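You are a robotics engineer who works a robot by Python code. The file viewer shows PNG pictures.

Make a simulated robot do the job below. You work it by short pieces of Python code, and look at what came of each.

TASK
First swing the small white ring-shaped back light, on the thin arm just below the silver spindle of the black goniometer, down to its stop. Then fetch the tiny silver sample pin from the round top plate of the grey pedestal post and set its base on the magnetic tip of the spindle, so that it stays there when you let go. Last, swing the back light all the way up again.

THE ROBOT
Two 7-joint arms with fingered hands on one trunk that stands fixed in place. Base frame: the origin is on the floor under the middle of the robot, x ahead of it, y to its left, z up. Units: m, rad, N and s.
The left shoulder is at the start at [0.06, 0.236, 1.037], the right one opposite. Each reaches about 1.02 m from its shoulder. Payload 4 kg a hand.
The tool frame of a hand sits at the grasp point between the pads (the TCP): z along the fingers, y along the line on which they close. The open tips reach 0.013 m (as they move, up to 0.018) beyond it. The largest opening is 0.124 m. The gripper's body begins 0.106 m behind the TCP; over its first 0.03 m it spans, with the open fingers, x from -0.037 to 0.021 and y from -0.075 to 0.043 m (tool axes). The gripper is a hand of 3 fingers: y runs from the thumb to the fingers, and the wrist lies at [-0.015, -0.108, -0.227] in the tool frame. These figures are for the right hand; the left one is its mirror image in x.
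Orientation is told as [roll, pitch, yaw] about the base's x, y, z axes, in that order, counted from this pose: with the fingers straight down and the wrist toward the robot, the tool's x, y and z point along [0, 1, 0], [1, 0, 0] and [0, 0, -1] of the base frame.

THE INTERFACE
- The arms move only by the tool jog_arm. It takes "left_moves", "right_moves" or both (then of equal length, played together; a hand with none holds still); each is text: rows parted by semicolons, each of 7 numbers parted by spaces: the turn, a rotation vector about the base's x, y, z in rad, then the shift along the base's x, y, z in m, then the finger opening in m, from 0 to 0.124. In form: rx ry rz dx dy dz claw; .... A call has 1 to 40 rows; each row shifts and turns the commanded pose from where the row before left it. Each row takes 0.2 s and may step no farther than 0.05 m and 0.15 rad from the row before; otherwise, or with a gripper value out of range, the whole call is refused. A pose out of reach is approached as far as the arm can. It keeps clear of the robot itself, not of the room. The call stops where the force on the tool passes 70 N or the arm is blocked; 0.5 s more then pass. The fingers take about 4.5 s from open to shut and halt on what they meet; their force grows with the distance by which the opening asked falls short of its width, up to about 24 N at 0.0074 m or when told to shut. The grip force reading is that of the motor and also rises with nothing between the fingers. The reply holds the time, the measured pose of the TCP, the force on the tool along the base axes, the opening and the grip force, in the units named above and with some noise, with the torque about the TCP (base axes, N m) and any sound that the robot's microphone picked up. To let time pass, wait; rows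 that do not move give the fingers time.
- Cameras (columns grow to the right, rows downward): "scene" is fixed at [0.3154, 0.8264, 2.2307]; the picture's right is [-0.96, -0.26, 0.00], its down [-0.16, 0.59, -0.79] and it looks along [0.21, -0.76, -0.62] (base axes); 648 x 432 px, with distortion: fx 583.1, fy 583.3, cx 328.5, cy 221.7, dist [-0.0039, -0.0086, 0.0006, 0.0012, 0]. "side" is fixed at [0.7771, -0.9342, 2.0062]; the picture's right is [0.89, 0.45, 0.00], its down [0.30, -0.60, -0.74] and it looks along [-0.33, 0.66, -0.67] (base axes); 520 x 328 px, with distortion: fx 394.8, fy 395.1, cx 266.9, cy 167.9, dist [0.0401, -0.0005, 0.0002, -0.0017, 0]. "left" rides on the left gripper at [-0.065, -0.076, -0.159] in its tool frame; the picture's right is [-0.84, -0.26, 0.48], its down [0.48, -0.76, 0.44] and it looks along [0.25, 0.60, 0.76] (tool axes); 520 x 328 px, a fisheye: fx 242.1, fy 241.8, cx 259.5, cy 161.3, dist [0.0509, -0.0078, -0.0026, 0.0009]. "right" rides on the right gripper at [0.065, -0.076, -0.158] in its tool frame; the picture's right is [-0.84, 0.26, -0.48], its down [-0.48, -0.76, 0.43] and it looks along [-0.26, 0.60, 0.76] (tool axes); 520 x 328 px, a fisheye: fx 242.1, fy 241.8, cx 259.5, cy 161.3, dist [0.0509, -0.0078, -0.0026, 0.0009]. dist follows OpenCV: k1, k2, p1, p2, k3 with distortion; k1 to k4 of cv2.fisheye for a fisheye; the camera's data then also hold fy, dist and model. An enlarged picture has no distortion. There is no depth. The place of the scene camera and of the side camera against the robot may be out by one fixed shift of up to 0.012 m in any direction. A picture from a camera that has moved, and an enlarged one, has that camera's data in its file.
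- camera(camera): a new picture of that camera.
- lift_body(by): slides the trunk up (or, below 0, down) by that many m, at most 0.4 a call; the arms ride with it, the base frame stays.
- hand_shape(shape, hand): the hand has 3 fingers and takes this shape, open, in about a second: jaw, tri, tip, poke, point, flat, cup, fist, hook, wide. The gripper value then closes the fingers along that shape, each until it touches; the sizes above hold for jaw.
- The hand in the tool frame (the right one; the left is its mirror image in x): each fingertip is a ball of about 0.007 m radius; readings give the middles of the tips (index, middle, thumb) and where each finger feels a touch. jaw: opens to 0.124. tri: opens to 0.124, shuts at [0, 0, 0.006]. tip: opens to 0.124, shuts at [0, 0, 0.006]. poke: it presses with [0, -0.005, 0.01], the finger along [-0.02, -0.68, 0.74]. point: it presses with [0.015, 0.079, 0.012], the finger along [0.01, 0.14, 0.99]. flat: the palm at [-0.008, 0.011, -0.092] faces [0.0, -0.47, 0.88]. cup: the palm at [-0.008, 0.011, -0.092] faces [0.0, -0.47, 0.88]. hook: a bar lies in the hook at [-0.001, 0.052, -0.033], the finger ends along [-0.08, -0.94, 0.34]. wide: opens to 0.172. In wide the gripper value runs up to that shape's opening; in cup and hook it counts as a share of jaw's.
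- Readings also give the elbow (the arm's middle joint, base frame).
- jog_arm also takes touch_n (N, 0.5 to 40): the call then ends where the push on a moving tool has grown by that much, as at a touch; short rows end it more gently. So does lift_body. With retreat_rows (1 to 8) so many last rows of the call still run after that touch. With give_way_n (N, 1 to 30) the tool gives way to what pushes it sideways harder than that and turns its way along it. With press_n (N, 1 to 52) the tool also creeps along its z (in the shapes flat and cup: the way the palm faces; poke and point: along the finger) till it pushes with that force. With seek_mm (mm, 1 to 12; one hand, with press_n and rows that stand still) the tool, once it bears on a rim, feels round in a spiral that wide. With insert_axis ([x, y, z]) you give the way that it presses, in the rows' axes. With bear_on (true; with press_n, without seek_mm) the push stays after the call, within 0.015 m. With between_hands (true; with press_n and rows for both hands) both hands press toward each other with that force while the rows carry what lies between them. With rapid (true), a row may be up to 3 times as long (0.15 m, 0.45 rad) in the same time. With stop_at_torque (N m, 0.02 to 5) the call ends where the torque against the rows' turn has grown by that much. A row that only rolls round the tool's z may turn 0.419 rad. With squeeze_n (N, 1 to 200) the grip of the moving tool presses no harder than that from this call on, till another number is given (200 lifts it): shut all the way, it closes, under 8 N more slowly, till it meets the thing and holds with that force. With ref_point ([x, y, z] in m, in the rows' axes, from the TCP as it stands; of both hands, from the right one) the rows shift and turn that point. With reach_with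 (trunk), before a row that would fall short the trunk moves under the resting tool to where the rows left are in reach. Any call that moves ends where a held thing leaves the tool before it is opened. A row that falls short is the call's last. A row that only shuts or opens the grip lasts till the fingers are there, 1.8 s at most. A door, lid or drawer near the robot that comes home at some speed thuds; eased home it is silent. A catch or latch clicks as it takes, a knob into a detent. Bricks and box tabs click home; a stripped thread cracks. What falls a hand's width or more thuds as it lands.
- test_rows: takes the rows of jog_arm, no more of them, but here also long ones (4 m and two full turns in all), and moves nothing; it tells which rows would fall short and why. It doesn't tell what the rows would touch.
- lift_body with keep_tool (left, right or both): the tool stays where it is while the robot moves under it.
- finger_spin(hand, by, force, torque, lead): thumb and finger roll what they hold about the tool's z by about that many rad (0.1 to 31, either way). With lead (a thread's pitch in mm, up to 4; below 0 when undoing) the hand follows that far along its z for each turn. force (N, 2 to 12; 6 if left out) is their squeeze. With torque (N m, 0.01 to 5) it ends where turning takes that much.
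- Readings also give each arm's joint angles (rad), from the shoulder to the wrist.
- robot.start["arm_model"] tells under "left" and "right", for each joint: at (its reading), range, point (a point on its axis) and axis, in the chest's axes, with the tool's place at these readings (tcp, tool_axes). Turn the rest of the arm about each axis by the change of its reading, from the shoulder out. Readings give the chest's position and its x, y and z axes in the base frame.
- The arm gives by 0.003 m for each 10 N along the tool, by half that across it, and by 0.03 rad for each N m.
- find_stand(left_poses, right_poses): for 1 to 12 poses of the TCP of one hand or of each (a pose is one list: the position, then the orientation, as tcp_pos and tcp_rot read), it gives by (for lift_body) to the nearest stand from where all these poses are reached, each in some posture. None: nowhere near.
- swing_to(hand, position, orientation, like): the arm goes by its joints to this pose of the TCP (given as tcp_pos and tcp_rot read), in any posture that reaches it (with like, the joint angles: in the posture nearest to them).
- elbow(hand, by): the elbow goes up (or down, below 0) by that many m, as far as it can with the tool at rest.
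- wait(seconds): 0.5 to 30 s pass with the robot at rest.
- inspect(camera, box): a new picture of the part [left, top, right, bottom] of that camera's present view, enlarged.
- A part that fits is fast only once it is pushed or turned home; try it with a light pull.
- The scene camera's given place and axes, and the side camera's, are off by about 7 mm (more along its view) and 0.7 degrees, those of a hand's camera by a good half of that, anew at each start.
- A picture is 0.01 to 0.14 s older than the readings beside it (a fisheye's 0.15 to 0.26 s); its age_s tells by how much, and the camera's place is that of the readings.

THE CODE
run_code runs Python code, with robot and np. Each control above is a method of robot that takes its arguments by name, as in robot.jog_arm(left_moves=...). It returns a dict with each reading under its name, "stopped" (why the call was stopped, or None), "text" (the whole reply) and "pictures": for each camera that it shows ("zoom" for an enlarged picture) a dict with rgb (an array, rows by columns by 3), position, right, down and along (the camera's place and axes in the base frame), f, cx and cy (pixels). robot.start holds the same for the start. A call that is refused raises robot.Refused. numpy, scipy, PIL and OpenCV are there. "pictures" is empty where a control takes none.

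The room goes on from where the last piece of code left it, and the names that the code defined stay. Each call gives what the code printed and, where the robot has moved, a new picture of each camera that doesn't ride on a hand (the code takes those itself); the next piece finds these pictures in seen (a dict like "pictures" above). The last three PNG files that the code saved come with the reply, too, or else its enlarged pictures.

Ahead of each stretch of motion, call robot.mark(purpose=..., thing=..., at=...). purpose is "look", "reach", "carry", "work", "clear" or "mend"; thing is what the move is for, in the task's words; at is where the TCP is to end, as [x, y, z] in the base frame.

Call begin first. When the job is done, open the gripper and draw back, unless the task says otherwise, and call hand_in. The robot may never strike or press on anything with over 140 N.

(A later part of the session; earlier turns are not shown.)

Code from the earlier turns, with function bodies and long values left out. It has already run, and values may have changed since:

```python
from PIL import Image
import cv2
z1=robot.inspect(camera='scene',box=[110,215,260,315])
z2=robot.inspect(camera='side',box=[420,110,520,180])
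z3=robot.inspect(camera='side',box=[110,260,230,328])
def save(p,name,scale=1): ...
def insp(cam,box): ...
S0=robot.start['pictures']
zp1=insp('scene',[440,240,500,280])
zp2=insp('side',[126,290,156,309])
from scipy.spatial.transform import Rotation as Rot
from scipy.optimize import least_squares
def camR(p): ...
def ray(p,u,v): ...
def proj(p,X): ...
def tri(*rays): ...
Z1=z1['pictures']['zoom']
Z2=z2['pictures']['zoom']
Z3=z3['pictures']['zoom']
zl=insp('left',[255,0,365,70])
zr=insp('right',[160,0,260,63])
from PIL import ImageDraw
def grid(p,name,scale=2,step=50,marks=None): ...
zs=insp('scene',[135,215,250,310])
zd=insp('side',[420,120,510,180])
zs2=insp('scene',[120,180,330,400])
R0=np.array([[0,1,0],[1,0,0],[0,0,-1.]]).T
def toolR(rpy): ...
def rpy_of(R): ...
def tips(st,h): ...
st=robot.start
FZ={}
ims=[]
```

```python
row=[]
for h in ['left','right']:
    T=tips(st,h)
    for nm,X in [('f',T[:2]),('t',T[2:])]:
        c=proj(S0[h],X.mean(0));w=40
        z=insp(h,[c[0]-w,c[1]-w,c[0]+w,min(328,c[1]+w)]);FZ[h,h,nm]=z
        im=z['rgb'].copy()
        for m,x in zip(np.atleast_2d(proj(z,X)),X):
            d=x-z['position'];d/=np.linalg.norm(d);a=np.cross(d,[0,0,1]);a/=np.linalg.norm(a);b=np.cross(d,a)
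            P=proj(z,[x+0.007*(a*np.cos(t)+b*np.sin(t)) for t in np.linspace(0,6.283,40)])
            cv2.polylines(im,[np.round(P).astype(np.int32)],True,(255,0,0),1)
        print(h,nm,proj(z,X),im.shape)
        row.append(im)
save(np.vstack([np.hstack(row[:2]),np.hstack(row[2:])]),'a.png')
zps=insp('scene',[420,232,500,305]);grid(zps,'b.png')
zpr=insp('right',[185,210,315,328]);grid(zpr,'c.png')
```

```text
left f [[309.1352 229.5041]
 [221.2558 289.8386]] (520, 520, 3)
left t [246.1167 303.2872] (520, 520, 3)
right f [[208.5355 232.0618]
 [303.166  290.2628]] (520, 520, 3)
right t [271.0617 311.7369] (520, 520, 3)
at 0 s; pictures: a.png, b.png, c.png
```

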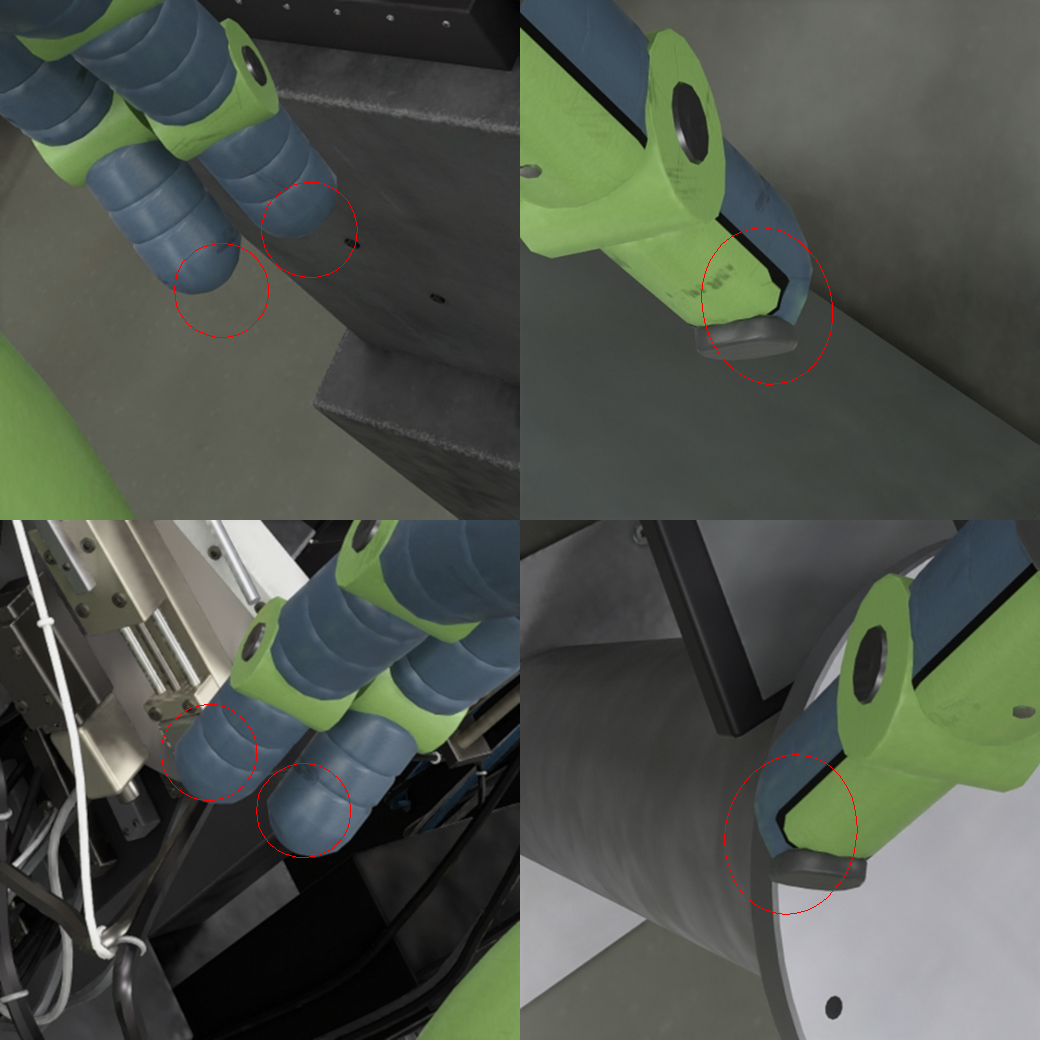

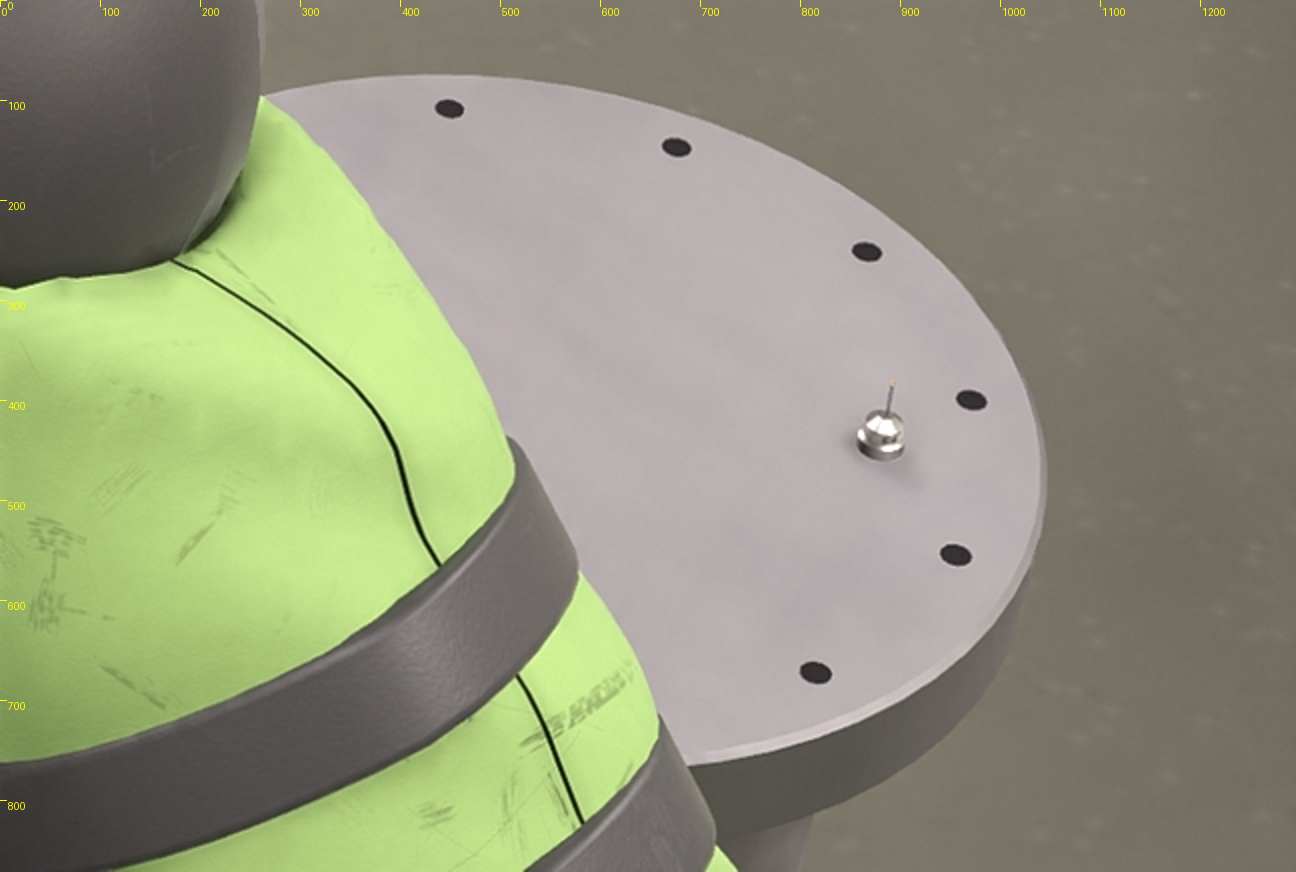

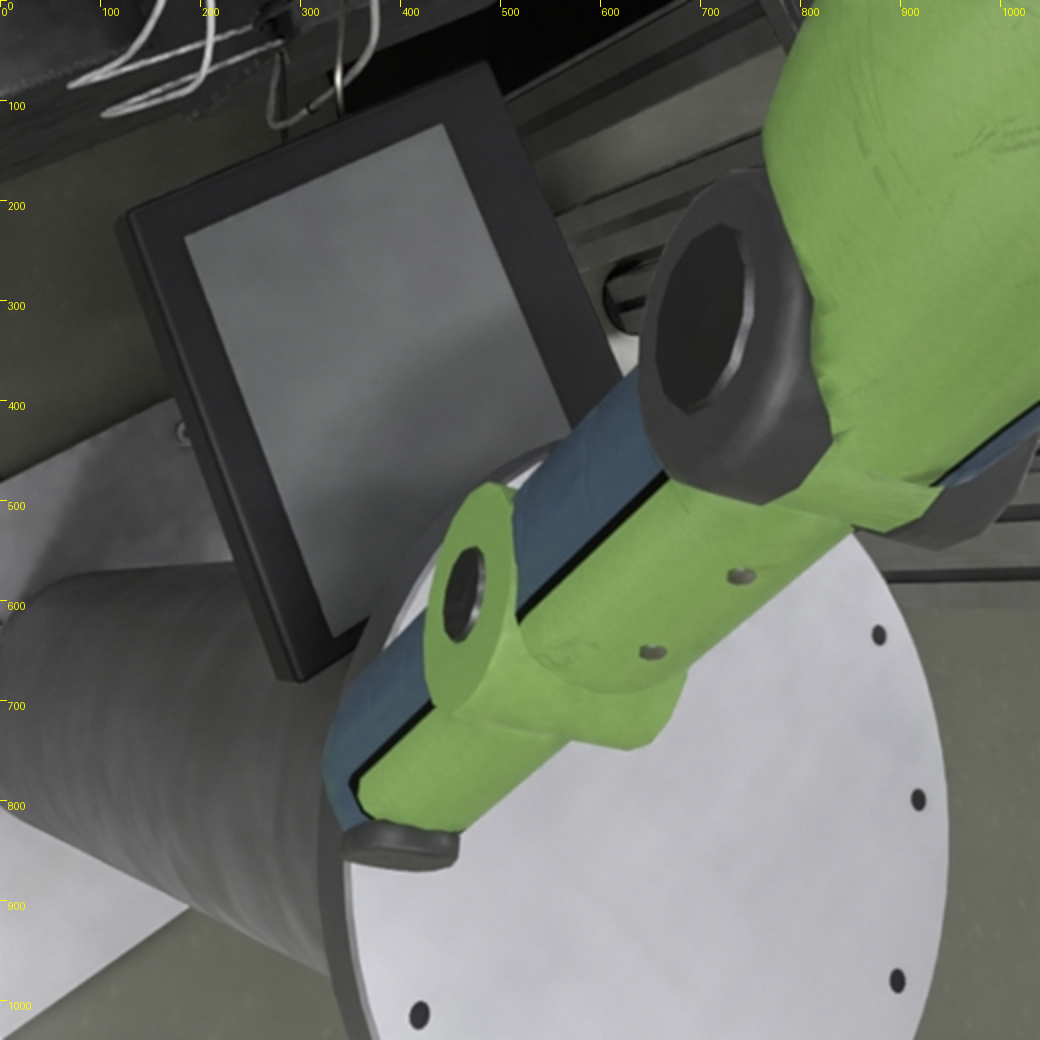

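```python
def h2(x,y): return ((x+.5)/2-.5,(y+.5)/2-.5)
def onz(p,uv,z):
    o,d=ray(p,*uv);return o+d*(z-o[2])/d[2]
for nm,p,L in [('scene',zps,[h2(450,108),h2(676,147),h2(867,251),h2(971,400),h2(956,555),h2(816,672)]),
  ('side',Z3,[(59.5,302.5),(80,205.5),(145,125),(236,78.5),(331,73),(411,110),(456.5,184),(453,279)]),
  ('right',zpr,[h2(879,635),h2(918,799),h2(897,980),h2(419,1015)])]:
    print(nm,[onz(p,uv,1.005)[:2] for uv in L])
zt1=insp('scene',[355,280,425,350]);zt2=insp('side',[205,265,305,328])
grid(zt1,'a.png');grid(zt2,'b.png')
zl2=insp('left',[300,30,470,200]);grid(zl2,'c.png')
```

```text
scene [array([ 0.3389, -0.6896]), array([ 0.2776, -0.6891]), array([ 0.2245, -0.6589]), array([ 0.1943, -0.6059]), array([ 0.1947, -0.5452]), array([ 0.2259, -0.4929])]
side [array([ 0.2225, -0.661 ]), array([ 0.1906, -0.6065]), array([ 0.1898, -0.5433]), array([ 0.2211, -0.4885]), array([ 0.2752, -0.4564]), array([ 0.3384, -0.4559]), array([ 0.3935, -0.4876]), array([ 0.4254, -0.5421])]
right [array([ 0.4215, -0.6978]), array([ 0.3669, -0.7296]), array([ 0.3034, -0.7299]), array([ 0.2468, -0.5241])]
at 0 s; pictures: a.png, b.png, c.png
```

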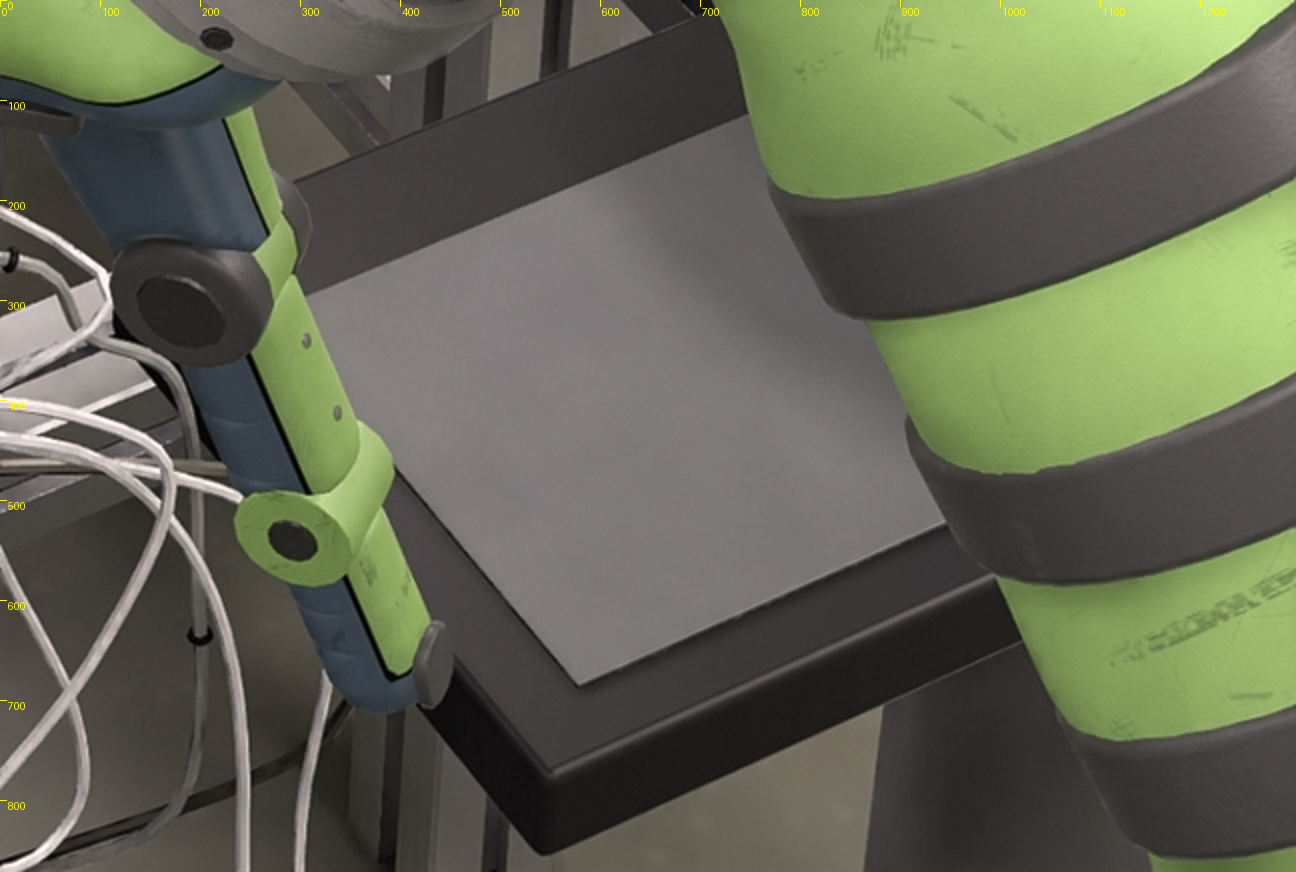

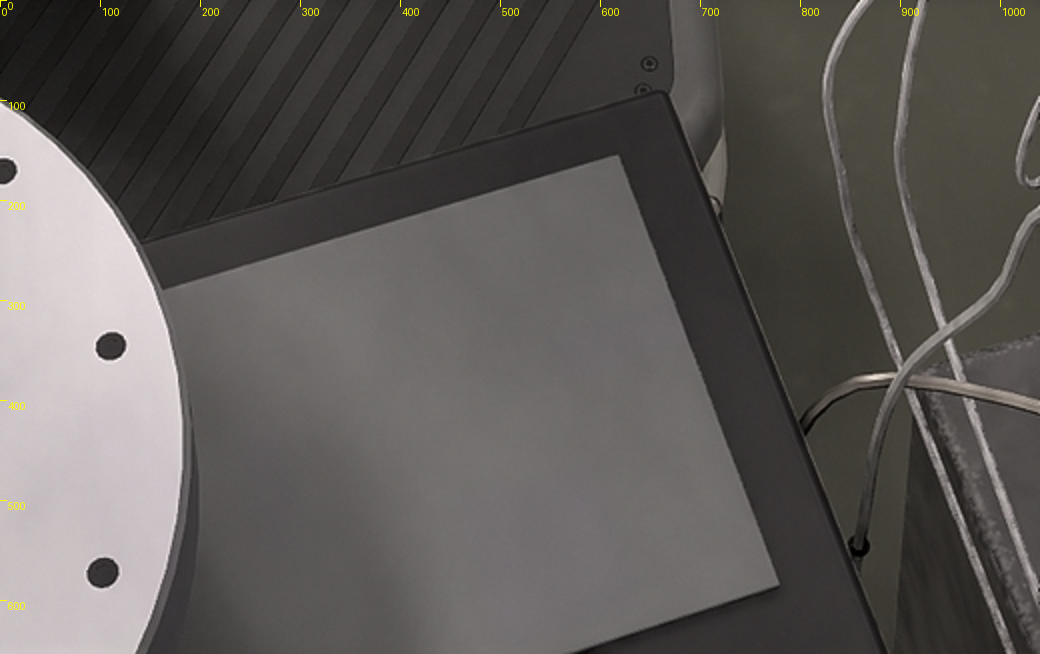

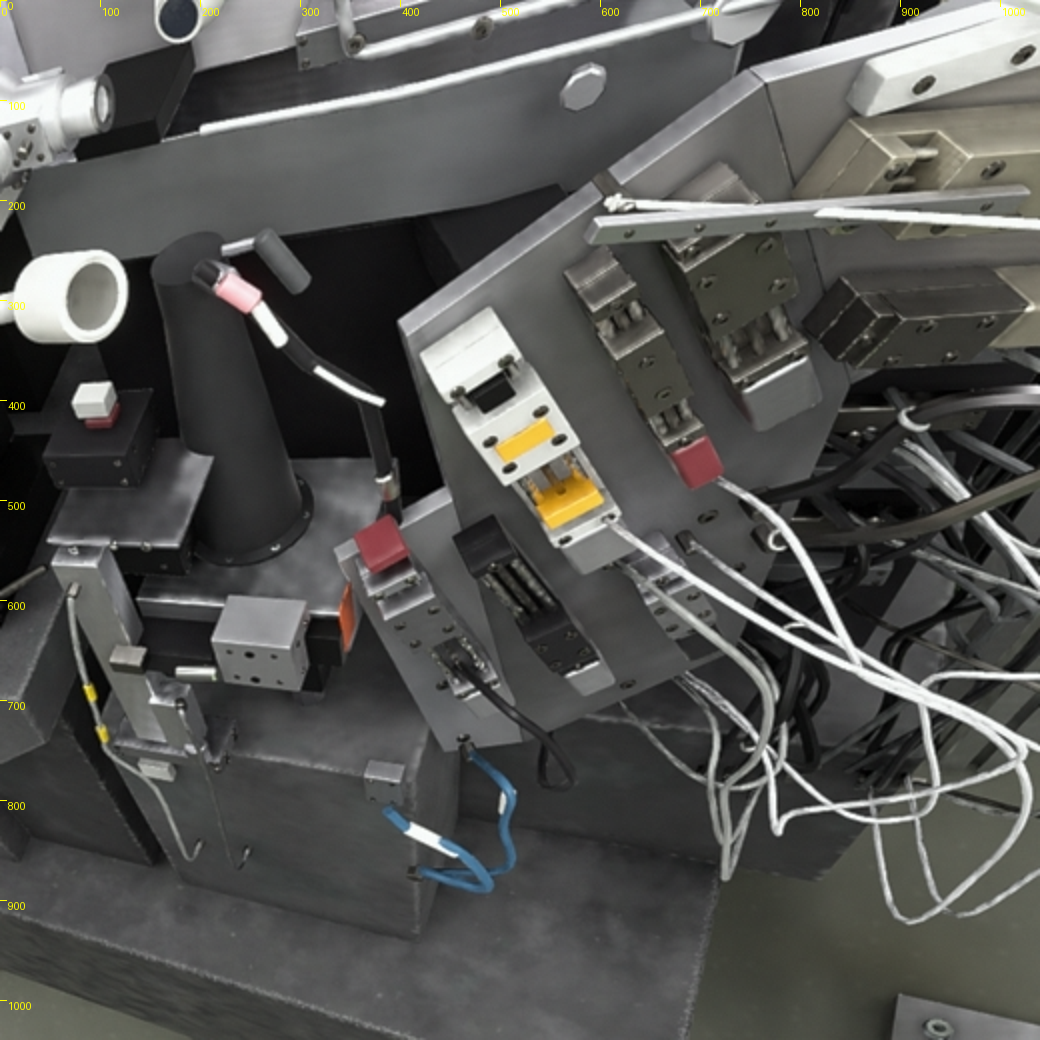

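```python
OBS=[]  # name, cam, pic, uv
def ob(n,cam,p,x,y,half=True,w=1.0):
    OBS.append((n,cam,p,h2(x,y) if half else (x,y),w))
for n,a,b,c,d in [
 ('spin',(583,326),(615,272),(565,273),(617,249)),
 ('light',(720,629),(339,266),(545,657),(345,388)),
 ('lens',(589,190),None,(712,102),(803,341)),
 ('sc1',(487,382),None,(418,324),(528,136)),
 ('sc2',(433,399),None,(370,337),(511,103)),
 ('sc3',(496,427),None,(437,381),(514,191)),
 ('tube',(650,351),None,(757,327),(719,502)),
 ('wend',(1012,638),(50,533),(918,748),(454,767)),
 ('btip',(860,541),(231,386),(753,600),(466,548)),
 ('pivot',None,None,(393,433),(625,301)),
 ('s5',(707,204),None,(960,151),None),
 ('s6',(711,235),None,(964,194),None),
 ('c1',(866,200),None,None,(871,638)),
 ('c2',(1040,163),None,None,(928,784)),
 ('c3',(1253,88),None,None,(1023,947)),
 ('hex',(1206,224),None,None,(901,957)),
 ('cl',(764,20),None,None,(820,133)),
 ('rodbase',(322,776),None,(246,708),(258,200)),
 ]:
    for cam,p,q in zip(['scene','side','left','right'],[zs,zd,zl,zr],[a,b,c,d]):
        if q: ob(n,cam,p,*q,w=0.3 if n in('wend','btip','rodbase','tube','hex') else 1)
ob('c1','left',zl2,356,43,w=.5);ob('c2','left',zl2,482,27,w=.5);ob('hex','left',zl2,582,89,w=.3)
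ob('corner','left',zl2,398,321,w=.5);ob('corner','scene',zs,1161,565)
for i,q in enumerate([(450,108),(676,147),(867,251),(971,400),(956,555),(816,672)]): ob('h%d'%i,'scene',zps,*q)
for i,q in enumerate([(59.5,302.5),(80,205.5),(145,125),(236,78.5),(331,73),(411,110),(456.5,184),(453,279)]): ob('h%d'%(i+2),'side',Z3,*q,half=False)
for i,q in zip([11,0,1,5],[(879,635),(918,799),(897,980),(419,1015)]): ob('h%d'%i,'right',zpr,*q)
ob('t1','scene',zt1,580,684);ob('t1','side',zt2,619,156);ob('t1','right',zpr,185,237)
ob('t2','side',zt2,778,585);ob('t2','right',zpr,442,124)
ob('pintip','scene',zp1,437,262,False);ob('pintip','side',zp2,233,103,False)
ob('pincone','scene',zp1,432,291,False);ob('pincone','side',zp2,247,136,False)
KN={}
for h in ['left','right']:
    for i,x in enumerate(tips(st,h)): KN[h+str(i)]=x
for cam,h,nm,i,q in [('scene','left','f',0,(345,308)),('scene','left','f',1,(300,398)),('scene','left','t',2,(308,370)),
  ('scene','right','f',0,(348,376)),('scene','right','f',1,(364,312)),('scene','right','t',2,(354,361)),
  ('side','left','f',0,(243,141)),('side','left','t',2,(248,135)),('side','right','f',1,(222,163)),('side','right','t',2,(248,148)),
  ('left','left','f',0,(290,190)),('left','left','f',1,(196,248)),('left','left','t',2,(226,272)),
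  ('right','right','f',0,(221,238)),('right','right','f',1,(314,290)),('right','right','t',2,(301,283))]:
    ob(h+str(i),cam,FZ[cam,h,nm],*q,half=False,w=(0.5 if (i==2 and cam==h) else 1))
CAMS=['scene','side','left','right']
def corr(p,c):
    R=camR(p);q=dict(p);q['position']=p['position']+R@c[3:];R2=R@Rot.from_rotvec(c[:3]).as_matrix()
    q['right'],q['down'],q['along']=R2.T;return q
def BA(verbose=True):
    names=sorted({o[0] for o in OBS if o[0] not in KN and not (o[0][0]=='h' and o[0][1:].isdigit())})
    X0=[tri(*[ray(o[2],*o[3]) for o in OBS if o[0]==n])[0] for n in names]
    x0=np.r_[np.zeros(24),[0.31,-0.58,1.01,0.12,np.radians(-75)],np.ravel(X0)]
    def un(x):
        C=dict(zip(CAMS,x[:24].reshape(4,6)));P=dict(zip(names,x[29:].reshape(-1,3)));P.update(KN)
        cx,cy,cz,r,a=x[24:29]
        for i in range(12): P['h%d'%i]=np.array([cx+r*np.cos(a-i*np.pi/6),cy+r*np.sin(a-i*np.pi/6),cz])
        return C,P
    def res(x):
        C,P=un(x);r=[]
        for n,cam,p,uv,w in OBS:
            q=corr(p,C[cam]);o,d=ray(q,*uv);v=P[n]-o;L=np.linalg.norm(v)
            e=np.cross(d,v)
            r+=list(e/((0.0006 if cam in('left','right') else 0.001) if n in KN else 0.0005*L)*w)
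        for c in CAMS:
            s=(0.012,0.010) if c in('scene','side') else (0.006,0.003)
            r+=list(C[c][:3]/s[0])+list(C[c][3:]/s[1])
        return np.array(r)
    s=least_squares(res,x0,loss='soft_l1',x_scale=0.01)
    C,P=un(s.x);r=res(s.x)
    if verbose:
        for c in C: print(c,C[c])
        for n in names: print(n,P[n])
        print('plate',s.x[24:29])
        print([(o[0],o[1],round(np.linalg.norm(r[3*i:3*i+3]),1)) for i,o in enumerate(OBS) if np.linalg.norm(r[3*i:3*i+3])>1.2])
    return C,P
C,P=BA()
```

```text
scene [ 0.0125 -0.0095 -0.0075  0.0091 -0.0045  0.0032]
side [-0.0059 -0.0007  0.0056  0.0019 -0.0013  0.0041]
left [ 0.001  -0.0012 -0.0028  0.0031  0.006   0.0039]
right [-0.0064 -0.0072  0.0067 -0.0005 -0.002  -0.0067]
btip [ 0.8207 -0.0482  1.3425]
c1 [ 0.863  -0.1486  1.3645]
c2 [ 0.8294 -0.1821  1.3579]
c3 [ 0.7862 -0.2256  1.3603]
cl [ 0.8496 -0.0905  1.467 ]
corner [ 0.7706 -0.1084  1.2955]
hex [ 0.7917 -0.1988  1.3324]
lens [ 0.9087 -0.0946  1.3988]
light [ 0.8354 -0.004   1.3515]
pincone [ 0.2302 -0.5937  1.0432]
pintip [ 0.2304 -0.5937  1.0541]
pivot [ 1.0035 -0.0237  1.3291]
rodbase [0.9111 0.0562 1.3386]
s5 [ 0.9103 -0.1495  1.3516]
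s6 [ 0.9108 -0.1496  1.3413]
sc1 [ 0.8936 -0.0146  1.4057]
sc2 [ 0.903  -0.0056  1.4055]
sc3 [ 0.8939 -0.0146  1.3916]
spin [ 0.8856 -0.0464  1.3991]
t1 [ 0.4693 -0.3419  0.9344]
t2 [ 0.5673 -0.44    0.9348]
tube [ 0.8981 -0.0908  1.3519]
wend [ 0.794  -0.068   1.3007]
plate [ 0.3227 -0.587   1.0334  0.1179 -1.3068]
[('light', 'scene', np.float64(1.3)), ('pivot', 'left', np.float64(1.6)), ('pivot', 'right', np.float64(3.9)), ('left2', 'scene', np.float64(1.7))]
at 0 s; pictures: none, as the robot has not moved
```

```python
OBS[:]=[o for o in OBS if o[0]!='pivot']
C,P=BA()
A=np.array([-1,-1,0])/2**.5;B=np.array([-1,1,0])/2**.5;Zv=np.array([0,0,1.])
M=np.stack([A,B,Zv],1);O=P['spin'].copy()
def tom(X): return (np.array(X)-O)@M
def frm(m): return O+np.array(m)@M.T
def cc(cam,p): return corr(p,C[cam])
def rr(cam,p,x,y,half=True): return ray(cc(cam,p),*(h2(x,y) if half else (x,y)))
def onplane(r,n,X): o,d=r;return o+d*((X-o)@n)/(d@n)
for n in ['light','rodbase','btip','wend','lens','tube','cl','corner','c1','c2','c3']: print(n,tom(P[n]))
print('arm corner top near',[ (tom(x[0]),x[1]) for x in [tri(rr('scene',zs,316,770),rr('left',zl,231,707),rr('right',zr,243,183))]])
for a in (-0.088,-0.091): print('pivot',tom(onplane(rr('right',zr,625,301),A,frm([a,0,0]))))
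for nm,rs in [('whiteblock top',[rr('scene',zs2,486,513),rr('left',zl,543,846),rr('right',zr,341,597)]),
 ('nozzle',[rr('scene',zs,712,143),rr('right',zr,756,241),rr('side',zd,545,230)]),
 ('rod2 end',[rr('scene',zs,620,75)]),
 ('post top',[rr('scene',zs,745,550),rr('left',zl,733,582),rr('right',zr,535,590)]),
 ('pink',[rr('scene',zs,942,570),rr('left',zl,833,650),rr('right',zr,461,632),rr('side',zd,139,428)]),
 ('plate corner',[rr('scene',zs2,501,667),rr('left',zl2,48,543),rr('right',zr,77,668)]),
 ('plate corner2',[rr('scene',zs2,638,614),rr('left',zl2,187,544),rr('right',zr,161,875)]),
 ('wall top',[rr('scene',zs2,862,222),rr('left',zl2,763,80)]),
 ('wall cable end',[rr('scene',zs2,826,286),rr('left',zl2,612,203)]),
 ('wall bar end',[rr('scene',zs2,851,298),rr('left',zl2,592,229)]),
 ('white unit top',[rr('scene',zs2,793,362),rr('left',zl2,488,308)]),
 ]:
    if len(rs)>1:
        X,e=tri(*rs);print(nm,X,tom(X),e)
zr3=insp('right',[170,0,235,40]);grid(zr3,'a.png')
zs3=insp('scene',[150,90,330,260]);grid(zs3,'b.png')
zl3=insp('left',[290,0,520,100]);grid(zl3,'c.png')
```

```text
scene [ 0.0135 -0.0096 -0.0079  0.0092 -0.0033  0.0038]
side [-0.0058 -0.001   0.0056  0.0022 -0.0013  0.0043]
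left [-0.0017  0.0006 -0.0037  0.0027  0.0053  0.0031]
right [-0.006  -0.0063  0.0061 -0.0008 -0.0018 -0.0067]
btip [ 0.8205 -0.0483  1.3426]
c1 [ 0.8629 -0.1486  1.3646]
c2 [ 0.8293 -0.1822  1.3581]
c3 [ 0.7862 -0.2257  1.3604]
cl [ 0.8495 -0.0905  1.467 ]
corner [ 0.7707 -0.109   1.2951]
hex [ 0.7914 -0.1989  1.3328]
lens [ 0.9086 -0.0945  1.3988]
light [ 0.8352 -0.0041  1.3514]
pincone [ 0.2305 -0.5939  1.0439]
pintip [ 0.2307 -0.5939  1.0548]
rodbase [0.9109 0.0561 1.3383]
s5 [ 0.9103 -0.1496  1.3515]
s6 [ 0.9107 -0.1498  1.3411]
sc1 [ 0.8935 -0.0146  1.4056]
sc2 [ 0.9028 -0.0055  1.4054]
sc3 [ 0.8938 -0.0147  1.3915]
spin [ 0.8854 -0.0464  1.3991]
t1 [ 0.4694 -0.3423  0.9352]
t2 [ 0.5674 -0.4404  0.9357]
tube [ 0.8979 -0.0909  1.3519]
wend [ 0.7938 -0.0683  1.3008]
plate [ 0.323  -0.5872  1.0341  0.1178 -1.3067]
[('spin', 'right', np.float64(1.3)), ('light', 'scene', np.float64(1.3)), ('left2', 'scene', np.float64(1.7)), ('left1', 'left', np.float64(1.3))]
light [ 0.0057  0.0654 -0.0477]
rodbase [-0.0905  0.0545 -0.0608]
btip [ 0.0473  0.0445 -0.0565]
wend [ 0.0803  0.0493 -0.0983]
lens [ 0.0177 -0.0504 -0.0003]
tube [ 0.0226 -0.0403 -0.0472]
cl [ 0.0566 -0.0058  0.0679]
corner [ 0.1254  0.0368 -0.104 ]
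c1 [ 0.0882 -0.0564 -0.0345]
c2 [ 0.1358 -0.0563 -0.041 ]
c3 [ 0.197  -0.0566 -0.0387]
arm corner top near [(array([-0.0916,  0.0581, -0.0569]), array([0.0013, 0.0005, 0.0016]))]
pivot [-0.088  -0.0606 -0.0617]
pivot [-0.091  -0.0625 -0.0634]
whiteblock top [0.8873 0.0007 1.2606] [-0.0346  0.032  -0.1385] [0.0004 0.0008 0.0005]
nozzle [ 0.8652 -0.0833  1.4312] [ 0.0404 -0.0117  0.0321] [0.0006 0.0011 0.001 ]
post top [ 0.8603 -0.0593  1.3199] [ 0.027   0.0086 -0.0792] [0.0009 0.0008 0.0014]
pink [ 0.8044 -0.0574  1.3305] [ 0.0651  0.0495 -0.0685] [0.0003 0.0002 0.0003 0.0005]
plate corner [0.8553 0.0628 1.2063] [-0.0559  0.0985 -0.1928] [0.0002 0.0005 0.0005]
plate corner2 [0.797  0.002  1.2052] [ 0.0283  0.0967 -0.1939] [0.0016 0.0029 0.0016]
wall top [ 0.731  -0.2184  1.3423] [ 0.2308 -0.0124 -0.0568] [0.0002 0.0002]
wall cable end [ 0.7402 -0.1767  1.3208] [ 0.1949  0.0105 -0.0783] [0.0014 0.0014]
wall bar end [ 0.7116 -0.1462  1.3434] [ 0.1935  0.0523 -0.0557] [0.001 0.001]
white unit top [ 0.7469 -0.1333  1.2969] [ 0.1595  0.0365 -0.1022] [0.0004 0.0004]
at 0 s; pictures: a.png, b.png, c.png
```

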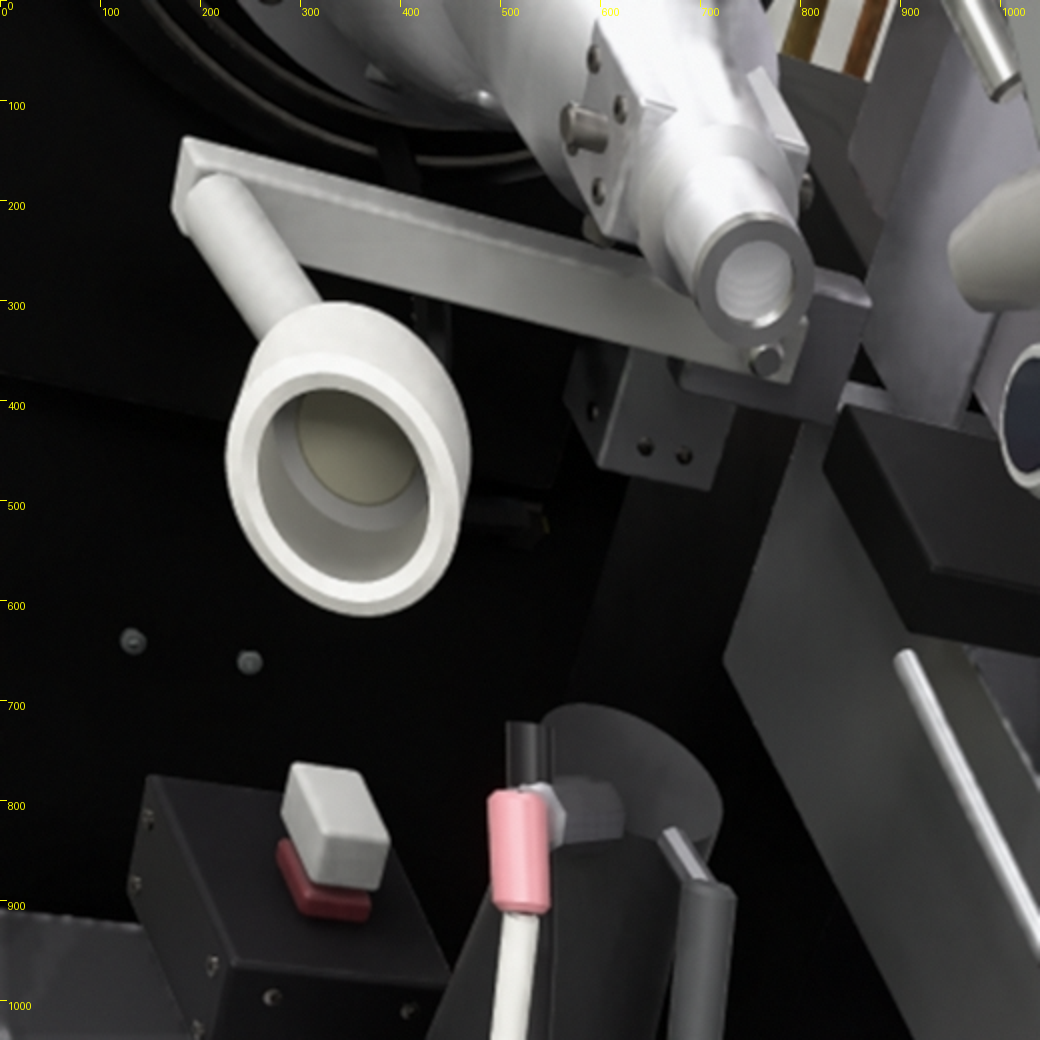

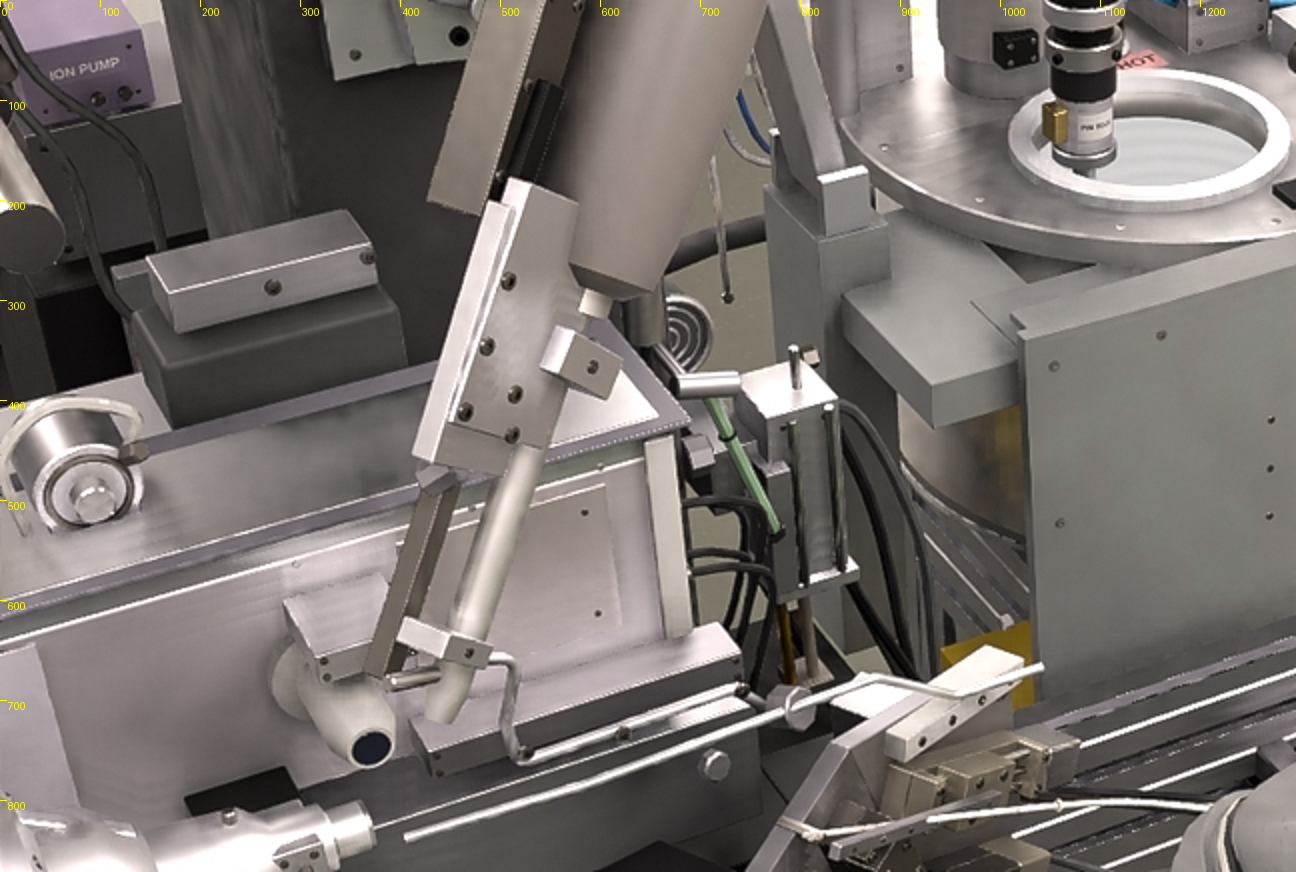

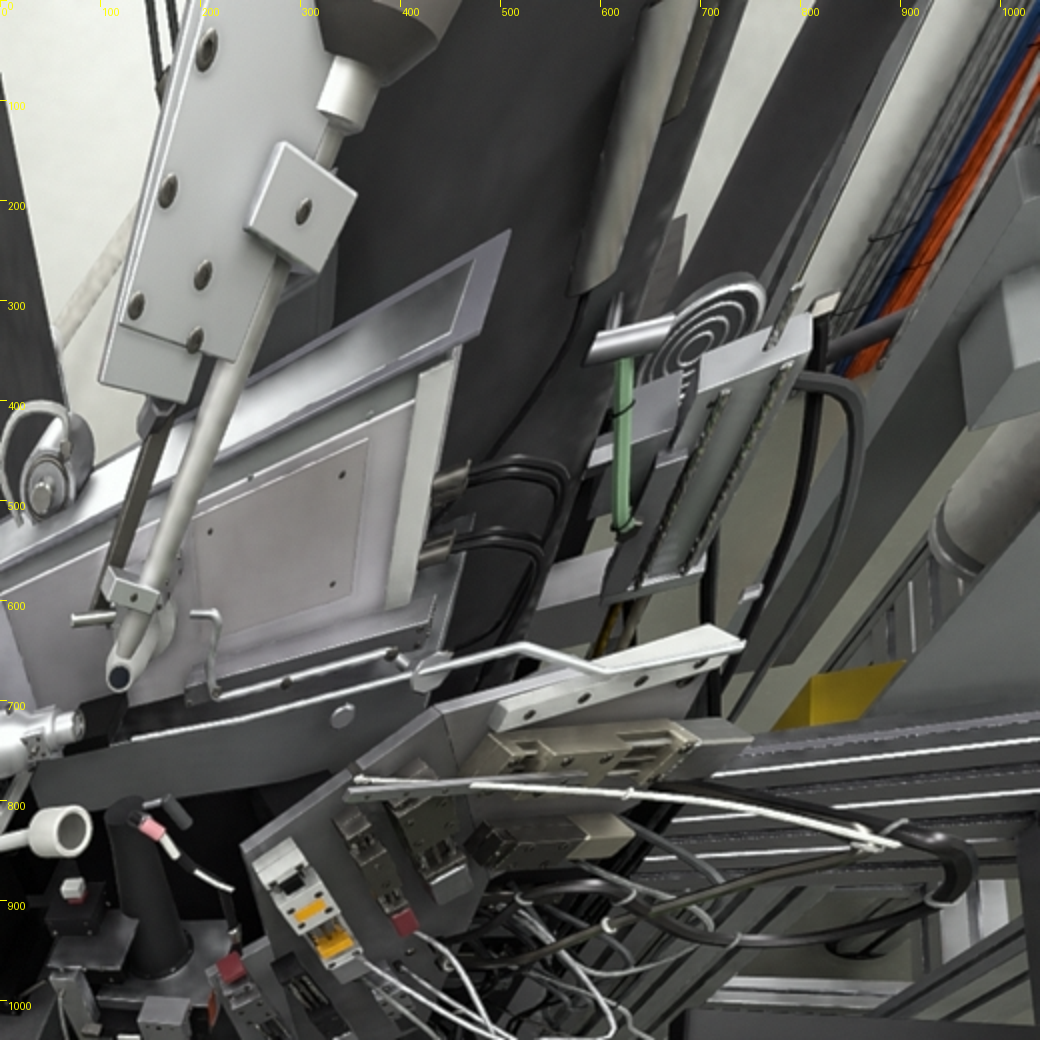

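```python
pin0=np.array([*P['pincone'][:2],P['h0'][2]])
def circ(c,n,r,N=48):
    n=np.array(n,float)/np.linalg.norm(n);u=np.cross(n,[0.3,0.5,0.8]);u/=np.linalg.norm(u);v=np.cross(n,u)
    return np.array([c+r*(u*np.cos(t)+v*np.sin(t)) for t in np.linspace(0,2*np.pi,N)])
def overlay(cam,p,curves,scale=2,crop=None,cols=None):
    q=cc(cam,p);im=p['rgb'];ox=oy=0
    if crop: ox,oy=crop[:2];im=im[crop[1]:crop[3],crop[0]:crop[2]]
    im=cv2.resize(im,None,fx=scale,fy=scale,interpolation=cv2.INTER_CUBIC)
    for i,cu in enumerate(curves):
        uv=(np.atleast_2d(proj(q,cu))-[ox,oy]+.5)*scale-.5
        col=(cols or [(255,0,0),(0,255,0),(0,128,255),(255,255,0),(255,0,255)]);col=col[i%len(col)]
        cv2.polylines(im,[np.round(uv*8).astype(np.int32)],False,col,1,cv2.LINE_AA,3)
    return im
def pinmodel(b,n):
    return [circ(b+n*h,n,r) for h,r in PINP]+[np.array([b,b+n*0.021])]
PINP=[(0,0.006),(0.003,0.006),(0.007,0.0048),(0.01,0.0018)]
i1=overlay('scene',zp1,pinmodel(pin0,Zv),7,(385,250,475,340));i2=overlay('side',zp2,pinmodel(pin0,Zv),5,(195,90,321,216))
j1=overlay('scene',zp1,[],7,(385,250,475,340));j2=overlay('side',zp2,[],5,(195,90,321,216))
save(np.vstack([np.hstack([i1,i2]),np.hstack([j1,j2])]),'a.png')
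sd=cc('side',S0['side'])
print('cabinet floor',onz(sd,h2(590,505),0),onz(sd,h2(513,370),0),onz(sd,h2(785,330),0))
print('right cam cabinet floor',onz(cc('right',S0['right']),h2(92,462),0))
zc=insp('side',[240,0,440,260]);grid(zc,'b.png')
zc2=insp('scene',[330,330,560,432]);grid(zc2,'c.png')
```

```text
cabinet floor [0.2801 0.4214 0.    ] [-0.2007  0.8318  0.    ] [0.6207 1.4771 0.    ]
right cam cabinet floor [0.266  0.4442 0.    ]
at 0 s; pictures: a.png, b.png, c.png
```

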